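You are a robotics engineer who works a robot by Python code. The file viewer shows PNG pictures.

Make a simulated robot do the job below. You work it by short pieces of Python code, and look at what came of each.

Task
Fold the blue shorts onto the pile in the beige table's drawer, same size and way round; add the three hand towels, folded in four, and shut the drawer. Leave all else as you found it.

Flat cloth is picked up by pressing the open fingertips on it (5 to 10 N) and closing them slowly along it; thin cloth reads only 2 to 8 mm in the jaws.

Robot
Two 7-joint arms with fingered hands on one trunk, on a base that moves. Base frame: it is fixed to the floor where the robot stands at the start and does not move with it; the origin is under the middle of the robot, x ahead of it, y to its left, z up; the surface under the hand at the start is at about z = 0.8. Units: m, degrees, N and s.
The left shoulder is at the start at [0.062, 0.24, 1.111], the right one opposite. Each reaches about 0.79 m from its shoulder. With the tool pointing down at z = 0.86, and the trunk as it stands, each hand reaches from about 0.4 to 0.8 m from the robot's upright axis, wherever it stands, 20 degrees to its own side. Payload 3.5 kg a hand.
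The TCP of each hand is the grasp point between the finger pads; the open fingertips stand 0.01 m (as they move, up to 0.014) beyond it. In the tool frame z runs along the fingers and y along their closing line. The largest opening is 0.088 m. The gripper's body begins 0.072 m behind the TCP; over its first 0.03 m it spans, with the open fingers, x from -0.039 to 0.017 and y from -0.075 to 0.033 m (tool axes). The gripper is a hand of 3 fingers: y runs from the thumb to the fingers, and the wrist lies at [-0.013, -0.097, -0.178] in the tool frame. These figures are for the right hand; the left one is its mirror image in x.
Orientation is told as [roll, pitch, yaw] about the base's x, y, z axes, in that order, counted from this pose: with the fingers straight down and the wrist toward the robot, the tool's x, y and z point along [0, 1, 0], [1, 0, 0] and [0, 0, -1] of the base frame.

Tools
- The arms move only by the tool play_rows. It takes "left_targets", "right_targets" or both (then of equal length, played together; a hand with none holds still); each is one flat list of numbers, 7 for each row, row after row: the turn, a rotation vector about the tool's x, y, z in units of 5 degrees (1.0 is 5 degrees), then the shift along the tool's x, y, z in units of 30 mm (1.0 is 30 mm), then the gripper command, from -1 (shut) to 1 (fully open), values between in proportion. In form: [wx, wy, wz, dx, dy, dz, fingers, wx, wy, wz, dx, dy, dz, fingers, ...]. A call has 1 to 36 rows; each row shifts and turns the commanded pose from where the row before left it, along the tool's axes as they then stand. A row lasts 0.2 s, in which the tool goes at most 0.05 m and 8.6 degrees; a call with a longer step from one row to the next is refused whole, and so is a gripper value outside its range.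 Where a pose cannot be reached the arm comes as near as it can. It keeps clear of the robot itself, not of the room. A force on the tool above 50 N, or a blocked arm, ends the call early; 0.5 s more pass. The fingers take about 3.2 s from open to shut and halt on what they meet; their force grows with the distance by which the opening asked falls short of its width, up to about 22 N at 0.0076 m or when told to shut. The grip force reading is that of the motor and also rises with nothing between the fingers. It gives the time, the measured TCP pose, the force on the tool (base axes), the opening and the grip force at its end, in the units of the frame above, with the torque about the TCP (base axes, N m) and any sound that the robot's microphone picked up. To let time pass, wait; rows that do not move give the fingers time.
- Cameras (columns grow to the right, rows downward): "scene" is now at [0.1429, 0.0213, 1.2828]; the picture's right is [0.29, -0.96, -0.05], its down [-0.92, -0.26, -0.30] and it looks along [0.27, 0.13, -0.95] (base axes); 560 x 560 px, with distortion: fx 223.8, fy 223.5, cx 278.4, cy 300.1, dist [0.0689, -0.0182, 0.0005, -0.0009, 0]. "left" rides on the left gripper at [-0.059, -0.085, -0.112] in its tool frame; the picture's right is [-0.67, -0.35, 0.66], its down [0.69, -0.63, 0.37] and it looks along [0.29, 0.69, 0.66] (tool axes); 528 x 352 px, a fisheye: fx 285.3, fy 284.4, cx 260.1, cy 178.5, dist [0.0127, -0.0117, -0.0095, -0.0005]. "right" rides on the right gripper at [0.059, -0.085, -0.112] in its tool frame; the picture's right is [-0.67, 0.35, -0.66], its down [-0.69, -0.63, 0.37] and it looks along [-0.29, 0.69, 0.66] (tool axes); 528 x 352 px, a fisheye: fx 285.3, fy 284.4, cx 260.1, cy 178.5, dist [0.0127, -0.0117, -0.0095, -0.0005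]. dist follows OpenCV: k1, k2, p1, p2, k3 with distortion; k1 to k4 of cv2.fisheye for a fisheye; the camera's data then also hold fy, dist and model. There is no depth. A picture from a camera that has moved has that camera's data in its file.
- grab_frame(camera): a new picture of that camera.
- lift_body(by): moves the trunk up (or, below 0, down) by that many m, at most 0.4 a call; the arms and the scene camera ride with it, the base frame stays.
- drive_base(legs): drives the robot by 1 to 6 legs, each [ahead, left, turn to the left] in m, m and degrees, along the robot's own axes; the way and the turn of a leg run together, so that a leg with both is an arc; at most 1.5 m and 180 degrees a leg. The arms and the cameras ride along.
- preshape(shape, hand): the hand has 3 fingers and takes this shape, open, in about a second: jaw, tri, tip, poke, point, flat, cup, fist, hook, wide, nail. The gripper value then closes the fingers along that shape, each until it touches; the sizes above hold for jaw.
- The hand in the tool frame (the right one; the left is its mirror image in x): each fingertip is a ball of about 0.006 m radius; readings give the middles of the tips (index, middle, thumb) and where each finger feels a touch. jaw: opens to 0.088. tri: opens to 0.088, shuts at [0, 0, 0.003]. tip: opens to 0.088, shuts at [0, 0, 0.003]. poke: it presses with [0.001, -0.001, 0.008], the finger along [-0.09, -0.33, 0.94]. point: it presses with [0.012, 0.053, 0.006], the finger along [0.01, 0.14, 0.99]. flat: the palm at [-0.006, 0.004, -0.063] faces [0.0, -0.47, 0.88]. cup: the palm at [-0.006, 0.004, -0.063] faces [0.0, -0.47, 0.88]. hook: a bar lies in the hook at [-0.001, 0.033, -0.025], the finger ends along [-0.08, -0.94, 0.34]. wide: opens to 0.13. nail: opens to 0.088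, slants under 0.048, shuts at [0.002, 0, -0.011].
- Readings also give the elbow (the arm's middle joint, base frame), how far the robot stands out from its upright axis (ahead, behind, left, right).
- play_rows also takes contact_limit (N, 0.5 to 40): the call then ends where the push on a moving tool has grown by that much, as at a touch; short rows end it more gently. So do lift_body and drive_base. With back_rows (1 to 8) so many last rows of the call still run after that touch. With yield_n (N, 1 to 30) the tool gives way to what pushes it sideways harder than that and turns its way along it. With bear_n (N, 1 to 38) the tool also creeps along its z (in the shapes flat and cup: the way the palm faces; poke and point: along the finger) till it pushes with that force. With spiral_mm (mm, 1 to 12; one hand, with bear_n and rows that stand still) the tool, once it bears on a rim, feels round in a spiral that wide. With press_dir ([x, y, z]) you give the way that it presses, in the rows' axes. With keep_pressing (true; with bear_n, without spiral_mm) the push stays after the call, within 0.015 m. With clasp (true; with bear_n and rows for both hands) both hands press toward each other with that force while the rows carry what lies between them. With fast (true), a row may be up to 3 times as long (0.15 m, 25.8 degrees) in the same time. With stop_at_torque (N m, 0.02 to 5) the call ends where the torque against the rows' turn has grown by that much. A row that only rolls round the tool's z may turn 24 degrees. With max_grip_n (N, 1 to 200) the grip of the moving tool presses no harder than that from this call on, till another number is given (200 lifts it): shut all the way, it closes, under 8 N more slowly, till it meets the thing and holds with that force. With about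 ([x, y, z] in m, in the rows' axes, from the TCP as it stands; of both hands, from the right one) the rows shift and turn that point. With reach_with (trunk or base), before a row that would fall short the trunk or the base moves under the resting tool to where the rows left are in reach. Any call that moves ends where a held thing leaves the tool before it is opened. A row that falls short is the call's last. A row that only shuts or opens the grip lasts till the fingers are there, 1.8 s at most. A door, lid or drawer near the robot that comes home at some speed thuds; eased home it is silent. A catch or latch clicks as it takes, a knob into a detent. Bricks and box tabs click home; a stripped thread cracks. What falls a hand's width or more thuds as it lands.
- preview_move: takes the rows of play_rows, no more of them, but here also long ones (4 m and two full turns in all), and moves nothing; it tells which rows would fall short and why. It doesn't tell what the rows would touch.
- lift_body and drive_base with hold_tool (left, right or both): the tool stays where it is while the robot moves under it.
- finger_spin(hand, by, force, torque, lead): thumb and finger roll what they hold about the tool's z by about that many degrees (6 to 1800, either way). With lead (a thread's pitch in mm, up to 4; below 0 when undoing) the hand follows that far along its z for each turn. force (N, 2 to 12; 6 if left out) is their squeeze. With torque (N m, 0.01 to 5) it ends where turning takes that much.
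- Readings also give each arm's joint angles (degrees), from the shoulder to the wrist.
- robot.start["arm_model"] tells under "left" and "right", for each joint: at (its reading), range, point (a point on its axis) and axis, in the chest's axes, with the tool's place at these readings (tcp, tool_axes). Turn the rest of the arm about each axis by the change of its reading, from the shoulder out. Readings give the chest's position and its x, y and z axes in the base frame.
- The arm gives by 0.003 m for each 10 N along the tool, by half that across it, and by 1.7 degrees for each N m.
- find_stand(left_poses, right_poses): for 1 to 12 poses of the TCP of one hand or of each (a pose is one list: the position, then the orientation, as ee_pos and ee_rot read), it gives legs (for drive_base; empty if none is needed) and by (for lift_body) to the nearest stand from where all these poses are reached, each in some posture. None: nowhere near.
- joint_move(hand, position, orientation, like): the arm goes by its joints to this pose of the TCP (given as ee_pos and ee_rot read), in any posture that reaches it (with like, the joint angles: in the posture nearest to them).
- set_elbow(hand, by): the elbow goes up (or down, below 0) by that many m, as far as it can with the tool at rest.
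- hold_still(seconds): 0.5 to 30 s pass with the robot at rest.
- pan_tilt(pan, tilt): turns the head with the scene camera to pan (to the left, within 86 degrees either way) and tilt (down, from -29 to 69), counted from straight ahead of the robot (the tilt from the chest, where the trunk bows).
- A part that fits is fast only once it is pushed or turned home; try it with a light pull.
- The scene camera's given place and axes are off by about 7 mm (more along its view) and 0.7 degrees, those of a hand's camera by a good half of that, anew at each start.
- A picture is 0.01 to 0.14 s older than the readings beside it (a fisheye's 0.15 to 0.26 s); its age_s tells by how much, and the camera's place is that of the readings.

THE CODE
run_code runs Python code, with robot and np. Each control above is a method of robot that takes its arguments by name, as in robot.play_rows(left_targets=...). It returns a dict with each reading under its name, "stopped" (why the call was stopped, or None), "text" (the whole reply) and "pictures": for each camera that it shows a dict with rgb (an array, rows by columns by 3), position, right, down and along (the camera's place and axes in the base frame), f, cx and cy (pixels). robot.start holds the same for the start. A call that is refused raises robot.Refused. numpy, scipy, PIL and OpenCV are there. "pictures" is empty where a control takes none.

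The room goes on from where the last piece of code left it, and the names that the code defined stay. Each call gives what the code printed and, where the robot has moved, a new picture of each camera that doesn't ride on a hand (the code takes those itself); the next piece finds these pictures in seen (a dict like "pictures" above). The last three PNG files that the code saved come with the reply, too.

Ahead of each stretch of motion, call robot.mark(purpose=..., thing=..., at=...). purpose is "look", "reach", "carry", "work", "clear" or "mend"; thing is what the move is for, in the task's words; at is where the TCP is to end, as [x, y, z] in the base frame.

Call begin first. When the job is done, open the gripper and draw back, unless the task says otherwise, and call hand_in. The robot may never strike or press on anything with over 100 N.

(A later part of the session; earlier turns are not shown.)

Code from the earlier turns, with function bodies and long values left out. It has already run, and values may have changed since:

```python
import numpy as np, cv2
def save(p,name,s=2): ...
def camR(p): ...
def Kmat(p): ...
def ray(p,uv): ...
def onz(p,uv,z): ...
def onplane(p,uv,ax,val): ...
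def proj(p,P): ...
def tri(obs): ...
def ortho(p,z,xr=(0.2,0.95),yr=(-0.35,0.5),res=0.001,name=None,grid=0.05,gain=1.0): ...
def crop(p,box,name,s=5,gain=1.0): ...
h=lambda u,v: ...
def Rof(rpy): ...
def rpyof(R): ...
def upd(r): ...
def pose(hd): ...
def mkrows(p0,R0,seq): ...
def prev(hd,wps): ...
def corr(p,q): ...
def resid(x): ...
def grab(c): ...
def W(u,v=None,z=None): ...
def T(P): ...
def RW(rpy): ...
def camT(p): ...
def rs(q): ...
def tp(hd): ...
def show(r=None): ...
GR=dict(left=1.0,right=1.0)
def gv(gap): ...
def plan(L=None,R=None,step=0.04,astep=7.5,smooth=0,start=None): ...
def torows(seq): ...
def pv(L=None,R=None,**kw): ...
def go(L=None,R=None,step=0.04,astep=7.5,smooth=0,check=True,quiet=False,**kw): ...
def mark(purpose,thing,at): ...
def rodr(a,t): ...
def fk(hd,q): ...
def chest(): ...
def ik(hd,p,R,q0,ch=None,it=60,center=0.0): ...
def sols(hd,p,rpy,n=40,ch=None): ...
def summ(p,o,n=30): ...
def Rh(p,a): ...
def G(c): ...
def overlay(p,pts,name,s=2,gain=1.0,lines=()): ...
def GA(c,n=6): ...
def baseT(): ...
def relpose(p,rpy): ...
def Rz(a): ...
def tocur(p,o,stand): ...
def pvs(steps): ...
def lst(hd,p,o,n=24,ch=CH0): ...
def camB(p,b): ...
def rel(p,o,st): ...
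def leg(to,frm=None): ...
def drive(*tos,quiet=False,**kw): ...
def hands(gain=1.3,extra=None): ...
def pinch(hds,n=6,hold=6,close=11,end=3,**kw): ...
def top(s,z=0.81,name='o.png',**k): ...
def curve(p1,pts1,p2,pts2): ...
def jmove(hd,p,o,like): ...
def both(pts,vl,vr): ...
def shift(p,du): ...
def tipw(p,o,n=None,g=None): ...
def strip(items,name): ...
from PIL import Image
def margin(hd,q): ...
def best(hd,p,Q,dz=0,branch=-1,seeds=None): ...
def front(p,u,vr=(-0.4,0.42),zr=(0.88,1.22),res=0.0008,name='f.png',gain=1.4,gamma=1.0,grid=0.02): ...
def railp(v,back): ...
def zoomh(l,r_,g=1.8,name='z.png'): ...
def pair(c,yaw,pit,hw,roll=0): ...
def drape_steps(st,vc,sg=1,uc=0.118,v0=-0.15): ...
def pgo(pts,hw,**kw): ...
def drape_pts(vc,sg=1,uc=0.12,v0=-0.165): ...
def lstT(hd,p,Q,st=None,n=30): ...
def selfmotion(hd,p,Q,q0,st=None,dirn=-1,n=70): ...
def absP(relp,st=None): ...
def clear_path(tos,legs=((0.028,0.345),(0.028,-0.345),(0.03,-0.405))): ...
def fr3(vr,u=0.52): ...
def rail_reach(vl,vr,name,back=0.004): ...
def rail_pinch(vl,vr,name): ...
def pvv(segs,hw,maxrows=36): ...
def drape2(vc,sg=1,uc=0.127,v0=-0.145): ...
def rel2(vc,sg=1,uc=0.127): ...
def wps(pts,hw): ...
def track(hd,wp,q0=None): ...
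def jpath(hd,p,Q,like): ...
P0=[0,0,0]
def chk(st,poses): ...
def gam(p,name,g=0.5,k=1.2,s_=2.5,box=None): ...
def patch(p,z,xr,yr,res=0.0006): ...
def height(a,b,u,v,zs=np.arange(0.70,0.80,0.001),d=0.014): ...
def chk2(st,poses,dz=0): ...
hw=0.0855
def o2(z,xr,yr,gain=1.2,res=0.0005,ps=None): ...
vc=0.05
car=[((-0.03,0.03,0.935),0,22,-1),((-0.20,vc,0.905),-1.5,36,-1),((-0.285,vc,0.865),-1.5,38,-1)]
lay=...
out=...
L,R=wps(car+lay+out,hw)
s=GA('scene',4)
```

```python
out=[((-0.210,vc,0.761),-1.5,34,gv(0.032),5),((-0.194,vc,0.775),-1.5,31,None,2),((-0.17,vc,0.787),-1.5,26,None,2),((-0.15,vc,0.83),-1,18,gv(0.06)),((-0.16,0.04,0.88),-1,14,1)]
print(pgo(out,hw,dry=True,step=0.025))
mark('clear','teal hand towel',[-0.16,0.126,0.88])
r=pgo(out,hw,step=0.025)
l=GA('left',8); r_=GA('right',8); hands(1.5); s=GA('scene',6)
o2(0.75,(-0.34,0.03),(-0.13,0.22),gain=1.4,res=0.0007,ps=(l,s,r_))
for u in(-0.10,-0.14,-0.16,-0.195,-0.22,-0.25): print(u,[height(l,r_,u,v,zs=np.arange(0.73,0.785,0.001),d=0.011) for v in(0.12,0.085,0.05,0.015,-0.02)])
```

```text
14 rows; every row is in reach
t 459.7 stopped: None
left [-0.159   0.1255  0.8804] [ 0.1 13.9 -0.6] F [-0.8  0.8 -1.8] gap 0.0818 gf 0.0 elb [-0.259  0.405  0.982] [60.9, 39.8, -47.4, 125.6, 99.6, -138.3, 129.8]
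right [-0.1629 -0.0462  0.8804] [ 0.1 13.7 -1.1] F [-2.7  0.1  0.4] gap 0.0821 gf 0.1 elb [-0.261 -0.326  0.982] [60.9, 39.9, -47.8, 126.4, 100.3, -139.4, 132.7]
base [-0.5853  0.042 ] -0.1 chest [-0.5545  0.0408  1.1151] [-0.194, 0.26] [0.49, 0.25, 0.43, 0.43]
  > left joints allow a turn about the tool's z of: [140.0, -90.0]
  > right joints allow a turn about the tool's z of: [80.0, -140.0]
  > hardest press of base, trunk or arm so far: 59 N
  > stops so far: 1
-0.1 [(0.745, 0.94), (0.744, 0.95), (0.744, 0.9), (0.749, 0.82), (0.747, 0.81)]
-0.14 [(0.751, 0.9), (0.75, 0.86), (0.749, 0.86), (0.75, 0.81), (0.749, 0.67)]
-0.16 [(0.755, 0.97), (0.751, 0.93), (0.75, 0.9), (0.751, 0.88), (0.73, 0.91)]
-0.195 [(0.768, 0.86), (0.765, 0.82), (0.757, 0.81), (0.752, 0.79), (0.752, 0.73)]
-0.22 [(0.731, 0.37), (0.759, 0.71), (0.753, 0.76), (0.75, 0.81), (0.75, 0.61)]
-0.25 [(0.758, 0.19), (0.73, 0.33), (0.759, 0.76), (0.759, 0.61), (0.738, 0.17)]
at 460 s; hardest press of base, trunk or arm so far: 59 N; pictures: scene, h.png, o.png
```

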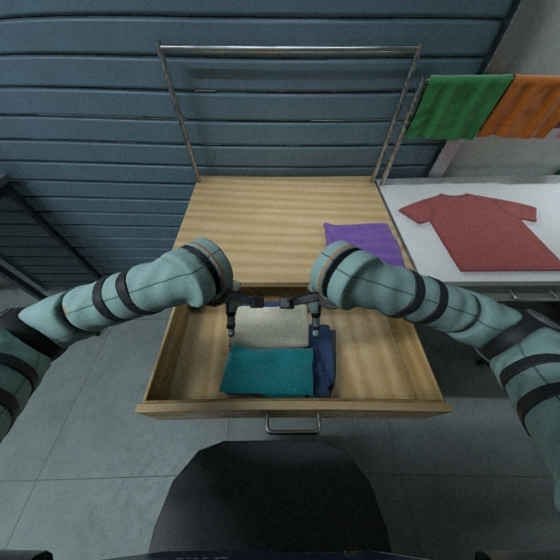

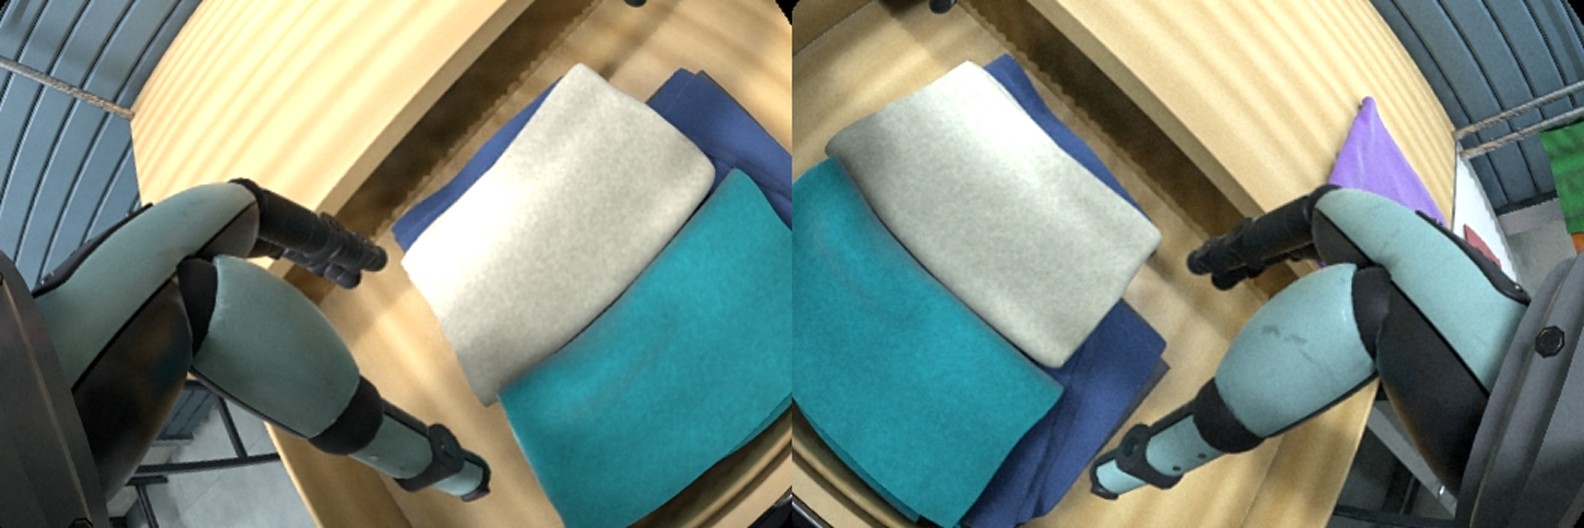

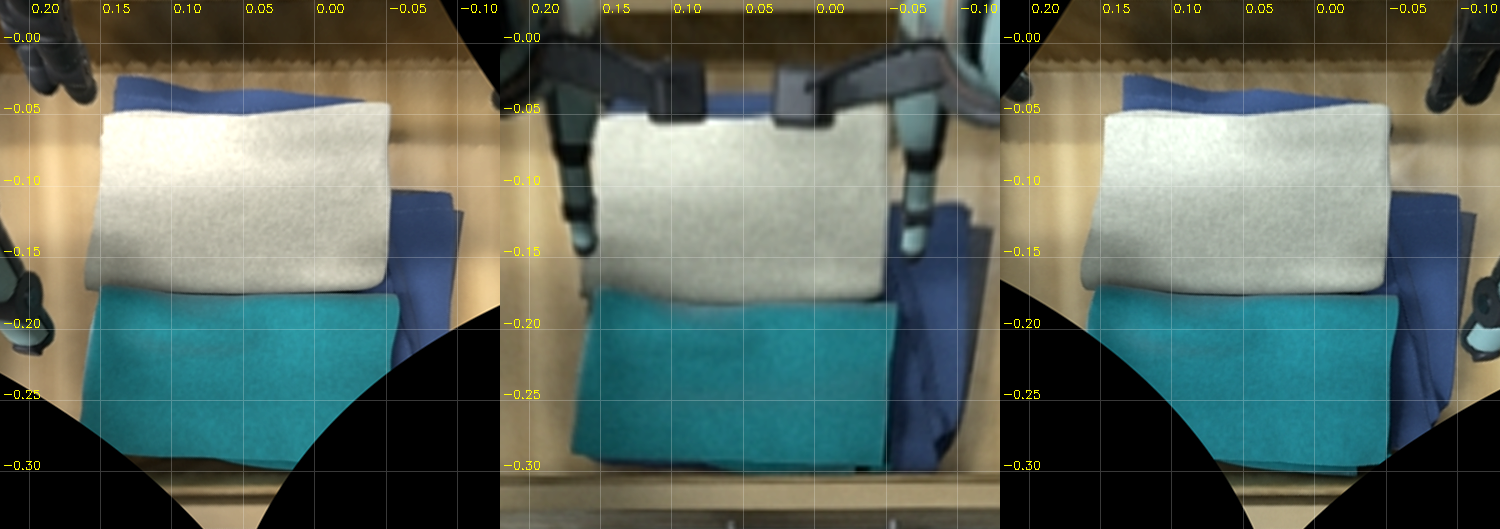

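```python
l=GA('left',16); r_=GA('right',16)
def hmap(a,b,xr,yr,zs,res=0.0008,win=21):
    best_=None
    for z in zs:
        A,B=[patch(p,z,xr,yr,res) for p in(a,b)]
        f=lambda x:cv2.blur(x,(win,win)); c=f(A*B)/np.sqrt(f(A*A)*f(B*B)+1e-6)
        if best_ is None: best_=c.copy(); Z=np.full(c.shape,z)
        m=c>best_; best_[m]=c[m]; Z[m]=z
    return Z,best_
def showmap(a,b,xr,yr,zs,du=0.015,dv=0.02,res=0.0008):
    Z,C=hmap(a,b,xr,yr,zs,res)
    vs=np.arange(yr[1]-0.01,yr[0],-dv); print('       '+' '.join('%4d'%round(v*1000) for v in vs))
    for u in np.arange(xr[1]-0.01,xr[0],-du):
        i=int((xr[1]-u)/res); print('%6.3f '%u+' '.join(('%4d'%round(Z[i,int((yr[1]-v)/res)]*1000)) if C[i,int((yr[1]-v)/res)]>0.62 else '   .' for v in vs))
showmap(l,r_,(-0.29,-0.04),(-0.06,0.16),np.arange(0.73,0.78,0.001))
print('table top',[height(l,r_,u,0.04,zs=np.arange(0.78,0.82,0.001),d=0.025) for u in(0.04,0.08)])
front(l,0.0,vr=(-0.1,0.2),zr=(0.75,0.82),res=0.0002,name='f.png',gain=1.3,gamma=0.7,grid=0.005)
```

```text
150  130  110   90   70   50   30   10  -10  -30  -50
-0.050  744  743  768  749  764  764  742  771  775  776  763
-0.065  738  742  741  741  778  757  759  762  766  769  751
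-0.080  743  742  740  740  740  744  748  751  748  749  753
-0.095  747  744  743  743  742  743  747  750  748  749    .
-0.110  751  749  746  745  746  745  749  752  750  748  752
-0.125  756  752  749  747  747  747  749  749  748  750  753
-0.140  760  754  752  750  749  749  751  749  748  751  756
-0.155  765  757  754  753  750  750  752  752  751  756  756
-0.170  761  761  752  755  762  730  745  766  768  733  746
-0.185  770  771  780  767  755  752  755  757  760  745  754
-0.200    .  764  768  767  763  759  752  752  750  752  753
-0.215    .    .  761  761  758  755  752  749  750  749  751
-0.230    .    .    .  758  755  753  752  751  752    .    .
-0.245    .    .    .    .  758  758  758  757    .    .    .
-0.260    .    .    .    .  761  763  763  761    .    .    .
-0.275    .    .    .    .    .  778  765    .    .    .    .
table top [(0.788, 0.96), (0.806, 0.79)]
at 460 s; hardest press of base, trunk or arm so far: 59 N; pictures: f.png
```

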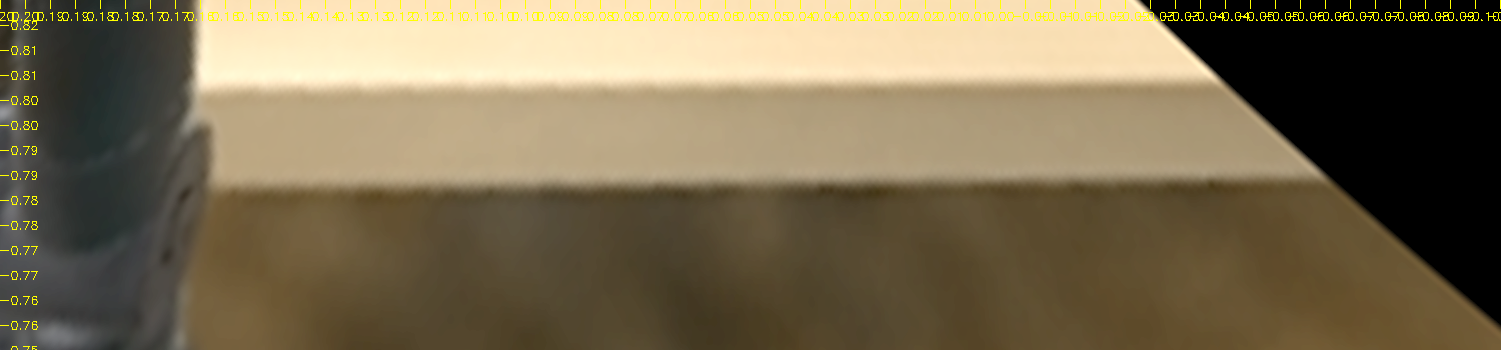

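```python
mark('work','hand towels on the pile',[-0.174,0.137,0.765])
hw=0.087
r=pgo([((-0.174,0.05,0.80),0,6,gv(0.03)),((-0.174,0.05,0.772),0,5,None,2)],hw,step=0.03,quiet=True)
def press(hds,n=8,rows=8):
    kw={hd+'_targets':[0,0,0,0,0,0,float(GR[hd])]*rows for hd in hds}
    r=upd(robot.play_rows(**kw,bear_n=n)); show(r); return r
r=press(['left','right'],8,10)
hands(1.5); Image.open('h.png').save('h0.png')
r=pgo([((-0.172,0.05,0.80),0,6,None),((-0.16,0.04,0.87),-1,12,None)],hw,step=0.03,quiet=True)
l=GA('left',12); r_=GA('right',12); hands(1.5)
showmap(l,r_,(-0.25,-0.07),(-0.06,0.16),np.arange(0.73,0.78,0.001))
```

```text
t 464.1 stopped: None
left [-0.1763  0.1371  0.7456] [-0.1  5.4 -0.2] F [-1.1 -0.6  0.7] gap 0.0289 gf 0.1 elb [-0.347  0.421  0.895] [38.4, 37.2, -55.3, 123.3, 51.0, -113.4, 109.0]
right [-0.1754 -0.0369  0.7539] [0.1 5.3 0. ] F [-5.7 -0.8  3.1] gap 0.0303 gf 0.0 elb [-0.332 -0.324  0.898] [42.1, 34.6, -57.6, 122.2, 53.7, -117.0, 113.3]
base [-0.5853  0.042 ] -0.1 chest [-0.5549  0.0411  1.1151] [-0.194, 0.26] [0.46, 0.25, 0.45, 0.43]
  > left_mean force: [-1.18, 0.03, 0.05]
  > right_mean force: [-3.32, -0.41, 1.26]
  > left joints allow a turn about the tool's z of: [310.0, -50.0]
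  > right joints allow a turn about the tool's z of: [50.0, -320.0]
  > hardest press of base, trunk or arm so far: 59 N
  > stops so far: 1
        150  130  110   90   70   50   30   10  -10  -30  -50
-0.080  743  743  742  742  744  746  750  754  756  753  755
-0.095  750  746  745  744  744  745  750  753  750  752    .
-0.110  753  749  747  746  747  747  751  753  751  752  755
-0.125  755  752  750  749  748  749  751  752  751    .  757
-0.140  760  755  752  752  751  751  752  752  751    .  759
-0.155  764  757  755  755  752  752  755  755  754  776  758
-0.170  761  760  752  753  754  754  757  758  760  759  752
-0.185    .  777  768  761  764  748  756  753  753  754  757
-0.200    .    .  768  768  766  761  755  755  753  754  757
-0.215    .    .    .  763  761  757  754  752  752  753  754
-0.230    .    .    .    .  757  755  754  754  755    .    .
-0.245    .    .    .    .  760  759  759  759    .    .    .
at 466 s; hardest press of base, trunk or arm so far: 59 N; pictures: scene, h0.png, h.png
```

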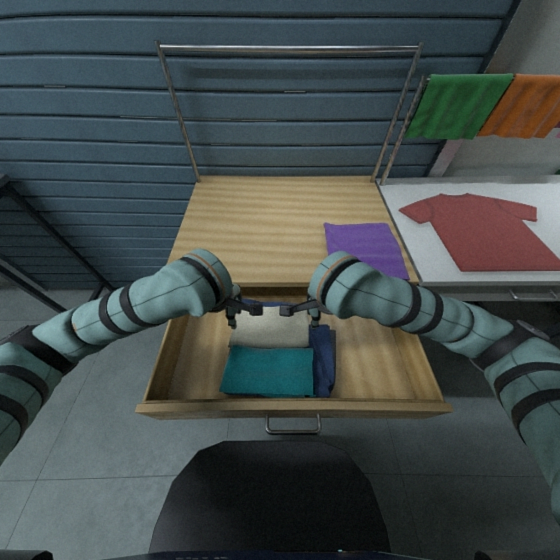

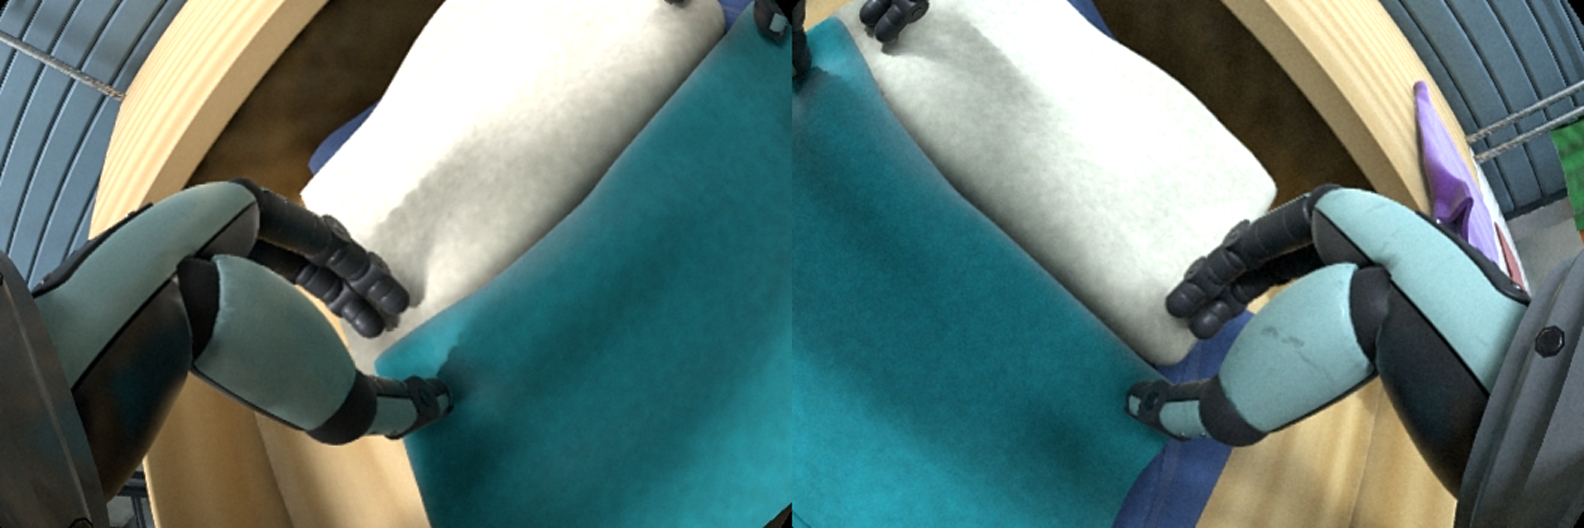

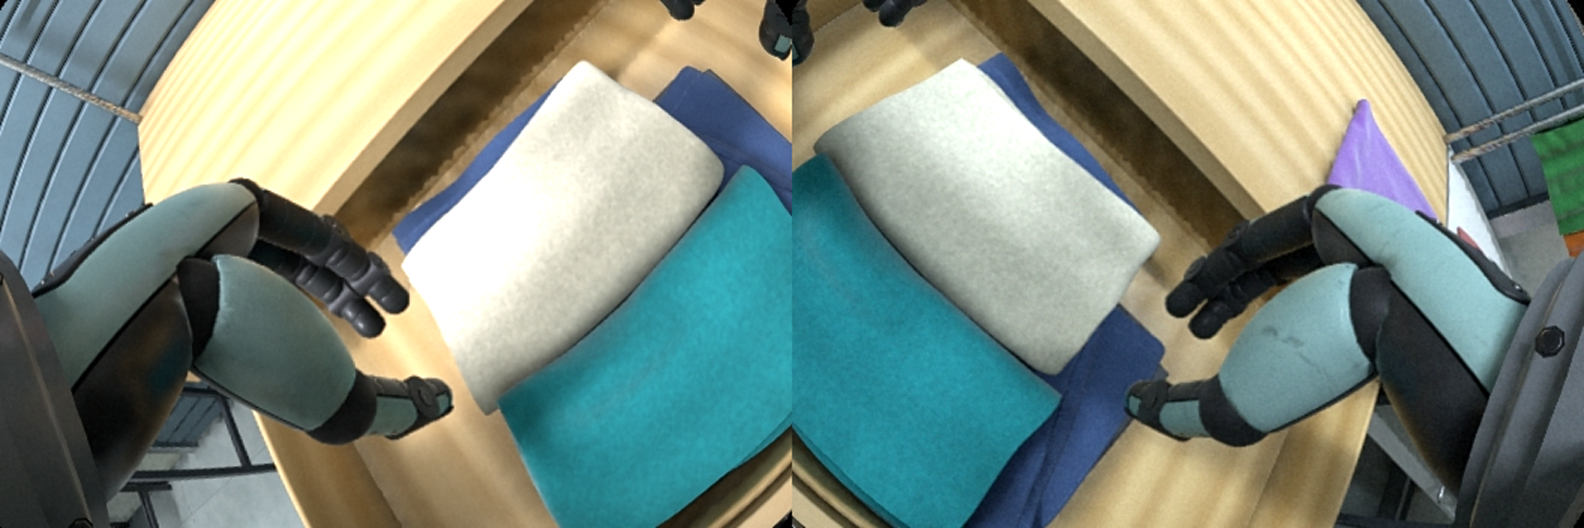

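```python
mark('reach','purple hand towel',[0.124,-0.15,0.823])
L1=[([-0.04,0.14,0.90],[0,4,0],1),([0.06,0.17,0.91],[0,0,0],1)]
R1=[([-0.03,-0.11,0.90],[0,2,0],1),([0.05,-0.145,0.885],[0,0,0],1)]
print(pv(L1,R1,smooth=1))
r=go(L=L1,R=R1,smooth=1)
l=GA('left',8); r_=GA('right',8); s=GA('scene',6)
gam(r_,'r.png',g=0.8,k=1.2,s_=2.5); gam(l,'l.png',g=0.8,k=1.2,s_=2.5)
o2(0.813,(-0.03,0.29),(-0.38,-0.05),ps=(r_,s),gain=1.4)
```

```text
7 rows; every row is in reach
t 467.5 stopped: None
left [0.0601 0.1688 0.9107] [ 0.   0.2 -0.5] F [-1.9 -1.4 -2.2] gap 0.0821 gf 0.1 elb [-0.238  0.364  0.989] [65.2, 31.4, -31.7, 86.1, 64.2, -105.8, 75.6]
right [ 0.0492 -0.1452  0.8843] [-0.   0.2  0. ] F [-5.7 -1.6 -1.5] gap 0.0881 gf 0.1 elb [-0.267 -0.324  0.972] [57.9, 37.4, -28.8, 90.5, 63.8, -100.9, 70.3]
base [-0.5853  0.042 ] -0.1 chest [-0.5539  0.0407  1.1153] [-0.194, 0.26] [0.71, 0.25, 0.4, 0.44]
  > left joints allow a turn about the tool's z of: [100.0, -90.0]
  > right joints allow a turn about the tool's z of: [100.0, -100.0]
  > hardest press of base, trunk or arm so far: 59 N
  > stops so far: 1
at 468 s; hardest press of base, trunk or arm so far: 59 N; pictures: scene, r.png, l.png, o.png
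```

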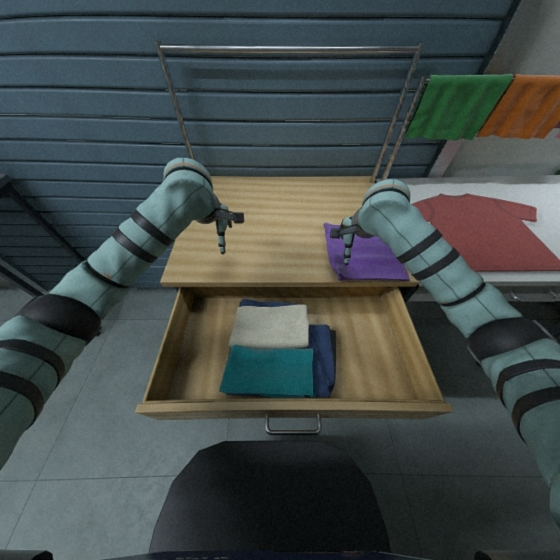

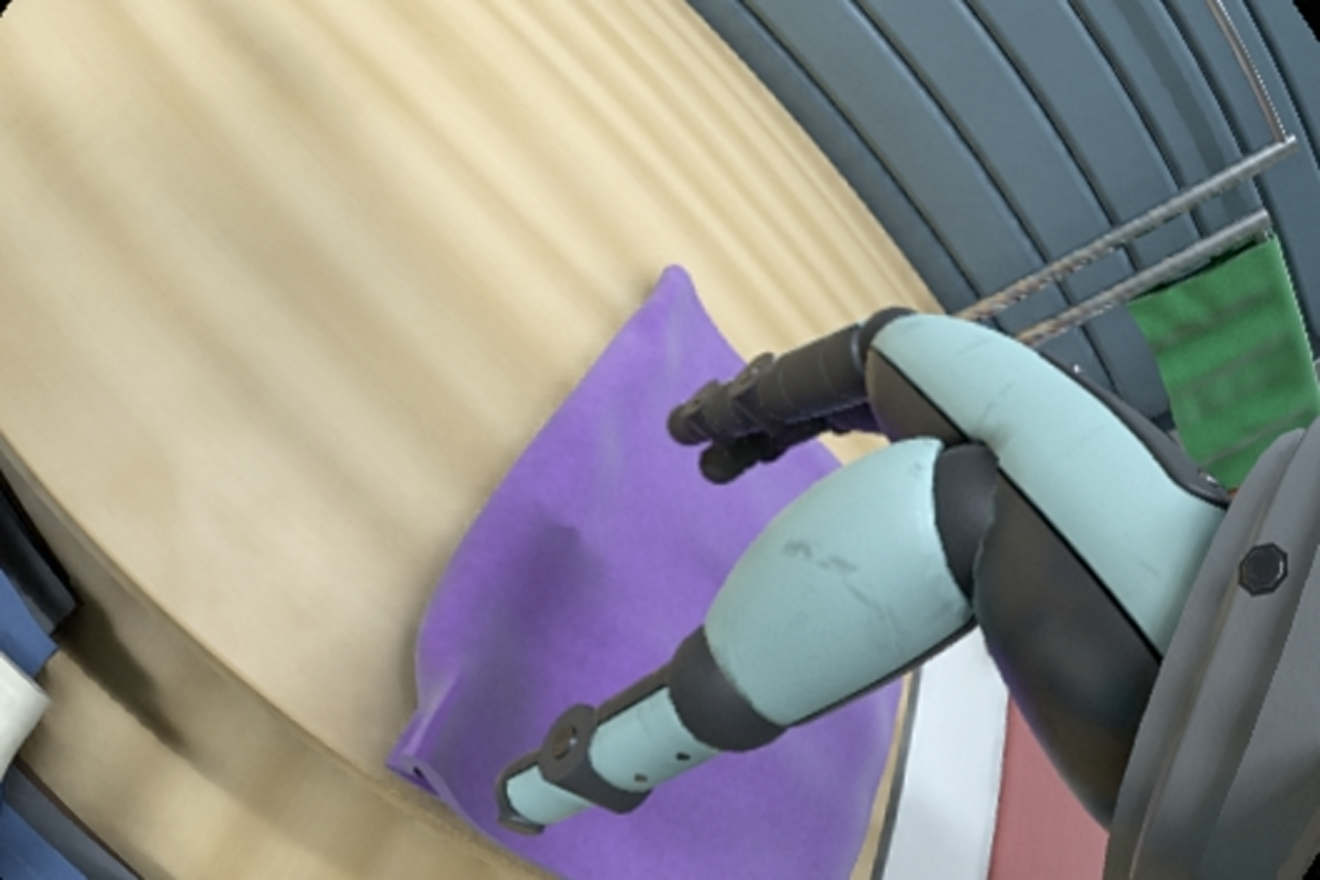

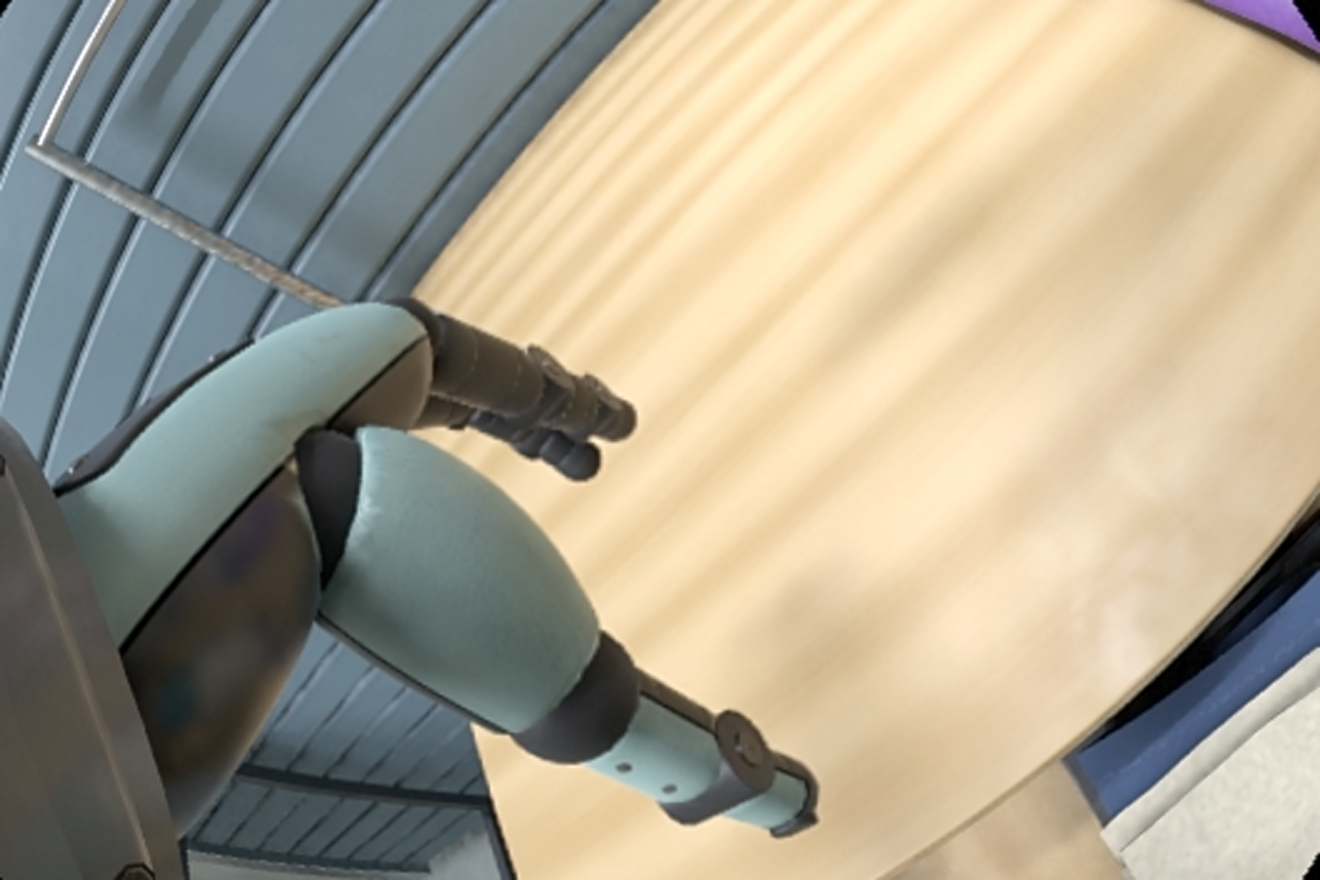

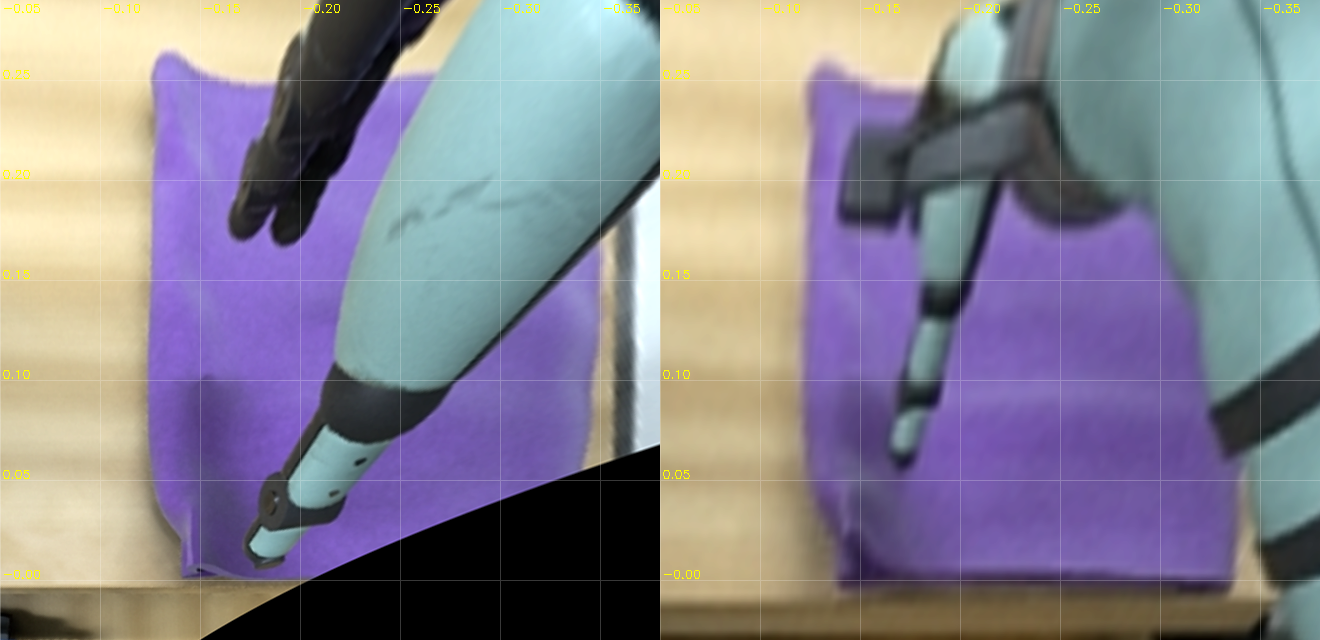

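```python
r=drive([-0.563,0.042,0],quiet=True); print(baseT(),tp('right')[0])
mark('work','purple hand towel',[0.066,-0.13,0.812])
R1=[([0.066,-0.172,0.85],P0,1),([0.066,-0.172,0.825],P0,1,2),([0.066,-0.128,0.824],P0,1,4),([0.066,-0.131,0.811],P0,1,3),(None,None,None,2)]
print(pv(R=R1,step=0.025))
r=go(R=R1,step=0.025)
r_=G('right'); gam(r_,'r0.png',g=0.8,k=1.2,s_=2)
r=go(R=[([0.075,-0.135,0.845],P0,1)],step=0.02,quiet=True)
s=GA('scene',6); crop(s,(310,210,430,300),'c.png',8,1.8); r_=GA('right',4); gam(r_,'r.png',g=0.8,k=1.2,s_=2)
```

```text
[-0.5584  0.0393  0.    ] [ 0.0731 -0.1441  0.8833]
13 rows; every row is in reach
t 471.9 stopped: None
left [0.0817 0.1701 0.9099] [ 0.   0.1 -0.3] F [-1.6 -1.3 -1.4] gap 0.0821 gf 0.1 elb [-0.217  0.364  0.989] [65.2, 31.3, -31.8, 85.9, 64.0, -105.5, 75.4]
right [ 0.0654 -0.1302  0.8146] [ 0.  -0.2  0.2] F [-2.9  0.6  6.7] gap 0.0862 gf 0.0 elb [-0.261 -0.312  0.94 ] [52.3, 33.7, -32.3, 87.6, 53.1, -90.7, 67.8]
base [-0.5585  0.0394] 0.0 chest [-0.5326  0.0412  1.1154] [-0.194, 0.261] [0.71, 0.23, 0.4, 0.43]
  > left_mean force: [-1.62, -1.18, -1.4]
  > right_mean force: [-2.76, 0.63, 6.59]
  > right joints allow a turn about the tool's z of: [100.0, -100.0]
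  > hardest press of base, trunk or arm so far: 59 N
  > stops so far: 1
at 473 s; hardest press of base, trunk or arm so far: 59 N; pictures: scene, r0.png, c.png, r.png
```

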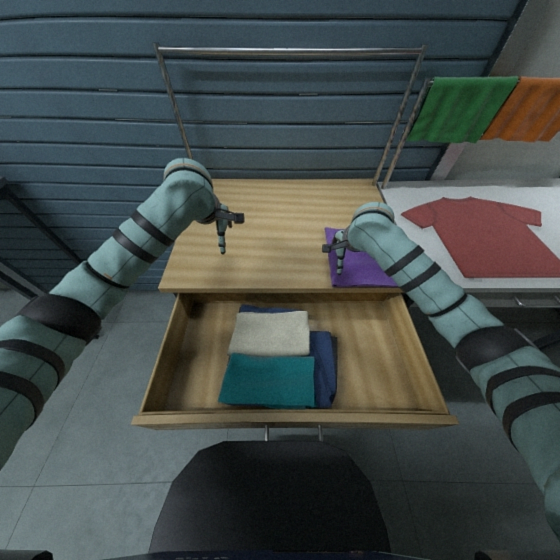

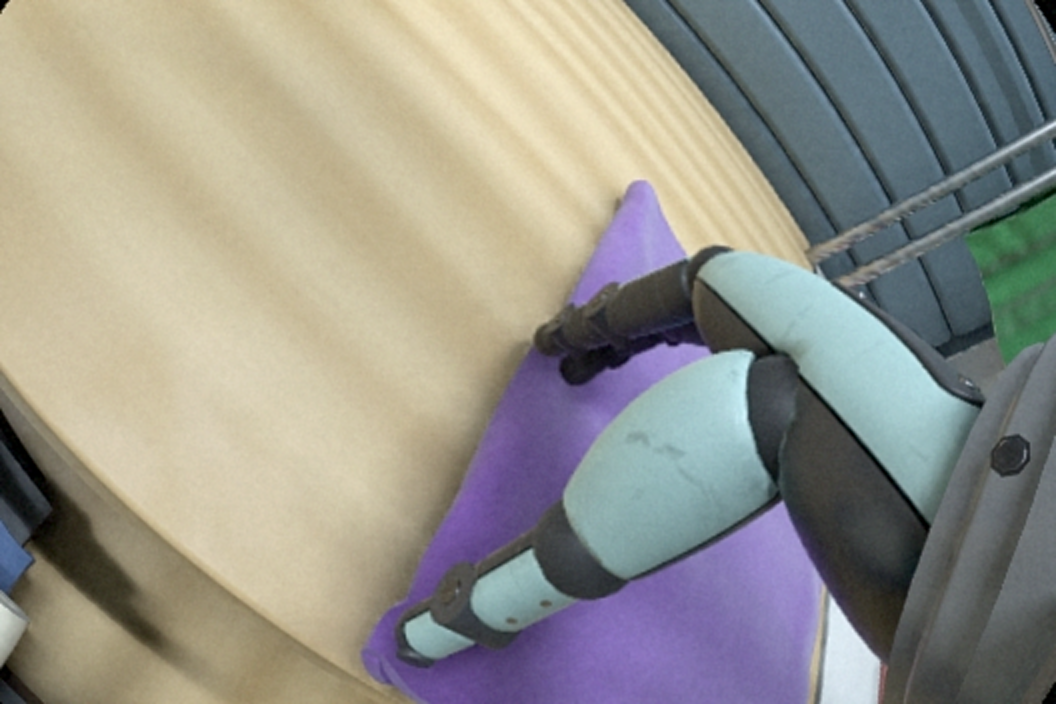

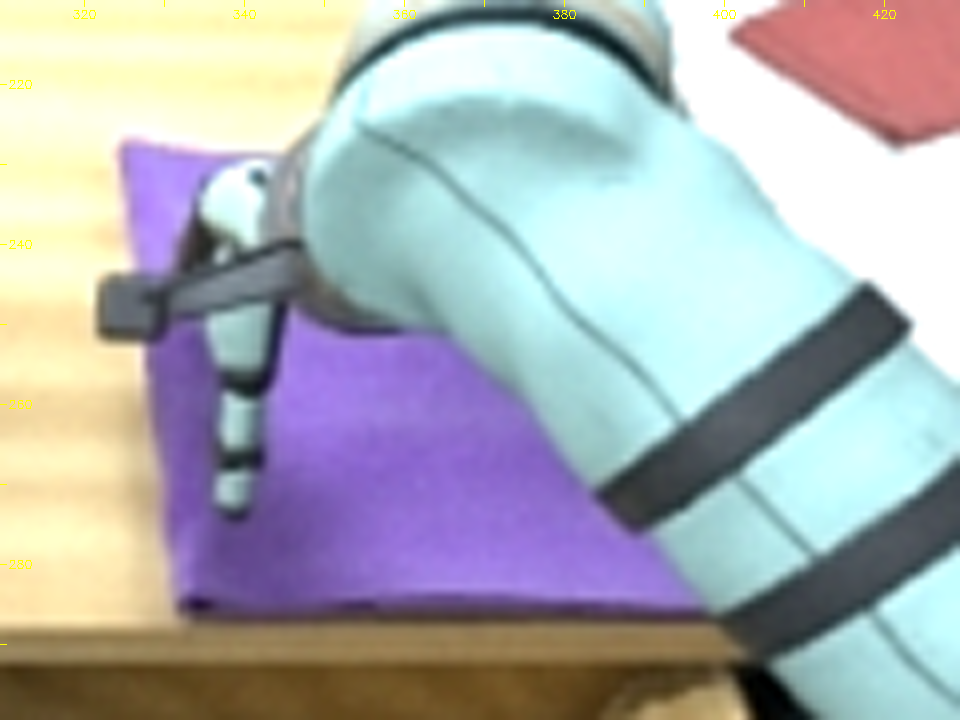

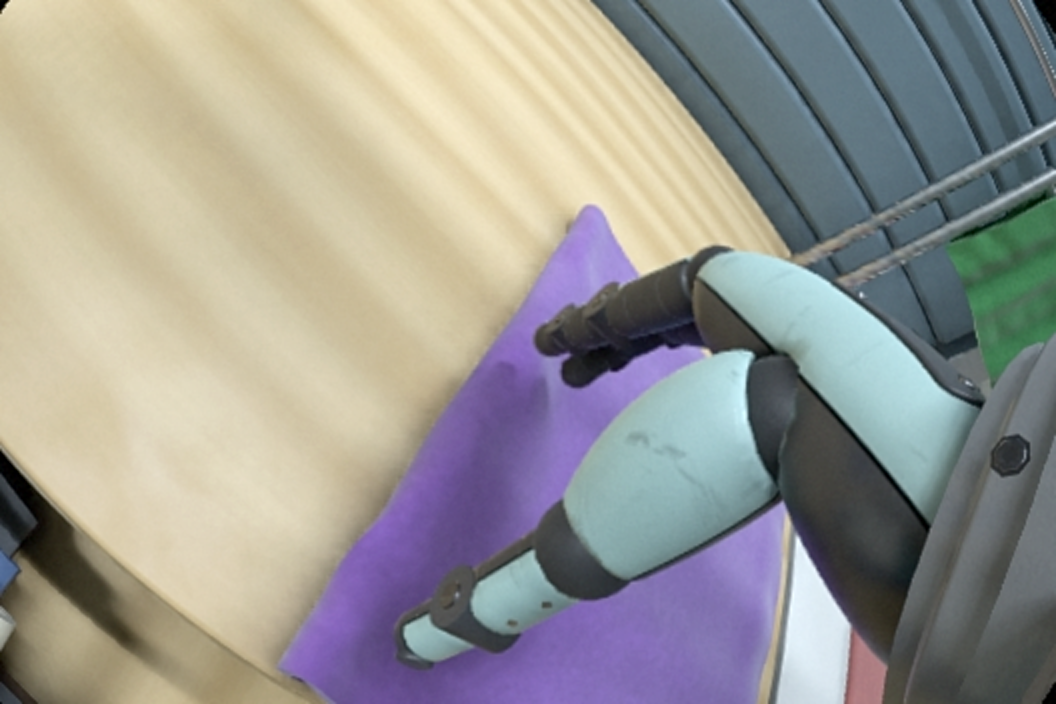

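```python
R1=[([0.183,-0.155,0.843],P0,1),([0.183,-0.155,0.826],P0,1,2),([0.183,-0.133,0.824],P0,1,2),([0.183,-0.135,0.811],P0,1,3),(None,None,None,1),([0.17,-0.14,0.838],P0,1,2),([0.124,-0.15,0.836],P0,1),([0.124,-0.15,0.8135],P0,1,3)]
R2=[([0.124,0.075,0.8135],P0,1)]
L2=[([0.10,0.27,0.90],P0,1)]
print(pv(R=R1+R2,step=0.03))
mark('work','purple hand towel',[0.124,0.075,0.814])
r=go(R=R1,step=0.03)
r_=G('right'); gam(r_,'r0.png',g=0.8,k=1.2,s_=2)
print(pv(L2,R2,step=0.015))
```

```text
27 rows; every row is in reach
t 477.0 stopped: None
left [0.0816 0.1698 0.9101] [ 0.   0.1 -0.4] F [-0.6 -0.  -0.7] gap 0.0821 gf 0.0 elb [-0.217  0.364  0.989] [65.2, 31.4, -31.7, 86.0, 64.0, -105.6, 75.5]
right [ 0.1236 -0.1498  0.8154] [ 0.1 -0.3 -0.3] F [-0.2 -3.   3.7] gap 0.0821 gf 0.1 elb [-0.233 -0.291  0.966] [60.0, 31.4, -32.1, 69.2, 52.7, -80.2, 56.7]
base [-0.5585  0.0393] 0.0 chest [-0.5323  0.0409  1.1155] [-0.194, 0.261] [0.75, 0.23, 0.4, 0.41]
  > right joints allow a turn about the tool's z of: [70.0, -60.0]
  > hardest press of base, trunk or arm so far: 59 N
  > stops so far: 1
15 rows; every row is in reach
at 477 s; hardest press of base, trunk or arm so far: 59 N; pictures: scene, r0.png
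```

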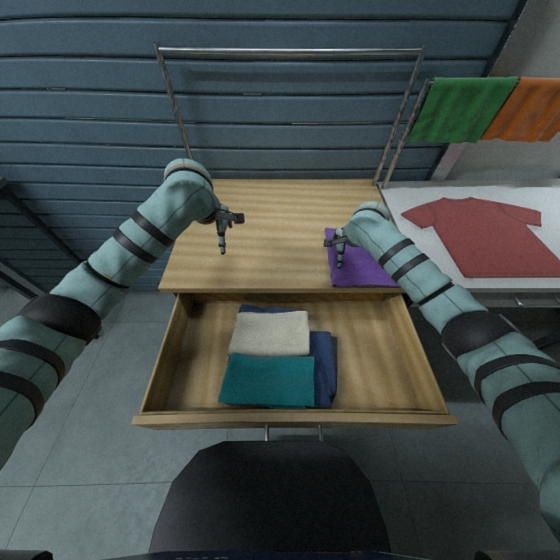

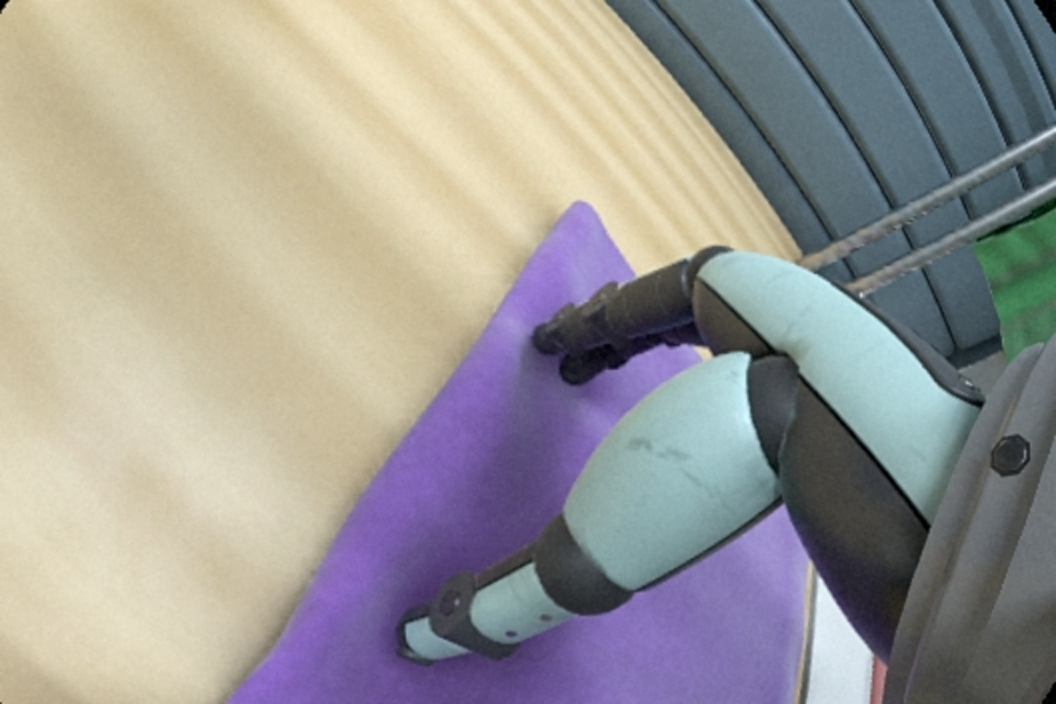

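```python
R2=[([0.124,0.07,0.813],P0,1)]; L2=[([0.10,0.26,0.89],P0,1)]
r=go(L=L2,R=R2,step=0.017)
r=go(R=[([0.124,0.065,0.835],P0,1,2),([0.124,-0.075,0.85],P0,1)],L=[None,([0.124,0.098,0.85],P0,1)],step=0.035,quiet=True)
l=GA('left',6); r_=GA('right',6); s=GA('scene',6); hands()
o2(0.813,(-0.03,0.29),(-0.15,0.16),ps=(l,s,r_),gain=1.4,res=0.0006)
```

```text
t 480.3 stopped: None
left [0.1005 0.26   0.8908] [0.  0.2 0.1] F [-1.4 -0.3 -0.6] gap 0.0821 gf 0.1 elb [-0.237  0.409  0.987] [60.3, 39.2, -27.4, 82.1, 64.4, -95.1, 61.9]
right [0.1255 0.0696 0.8146] [-0.1 -0.4 -0.2] F [-1.  -3.8  9.3] gap 0.0736 gf 0.2 elb [-0.206 -0.114  1.009] [78.5, 2.2, -38.9, 38.3, 39.0, -75.0, 68.0]
base [-0.5585  0.0393] 0.0 chest [-0.5328  0.0413  1.1154] [-0.194, 0.261] [0.75, 0.23, 0.45, 0.31]
  > left joints allow a turn about the tool's z of: [80.0, -90.0]
  > right joints allow a turn about the tool's z of: [10.0, -40.0]
  > hardest press of base, trunk or arm so far: 59 N
  > stops so far: 1
at 482 s; hardest press of base, trunk or arm so far: 59 N; pictures: scene, h.png, o.png
```

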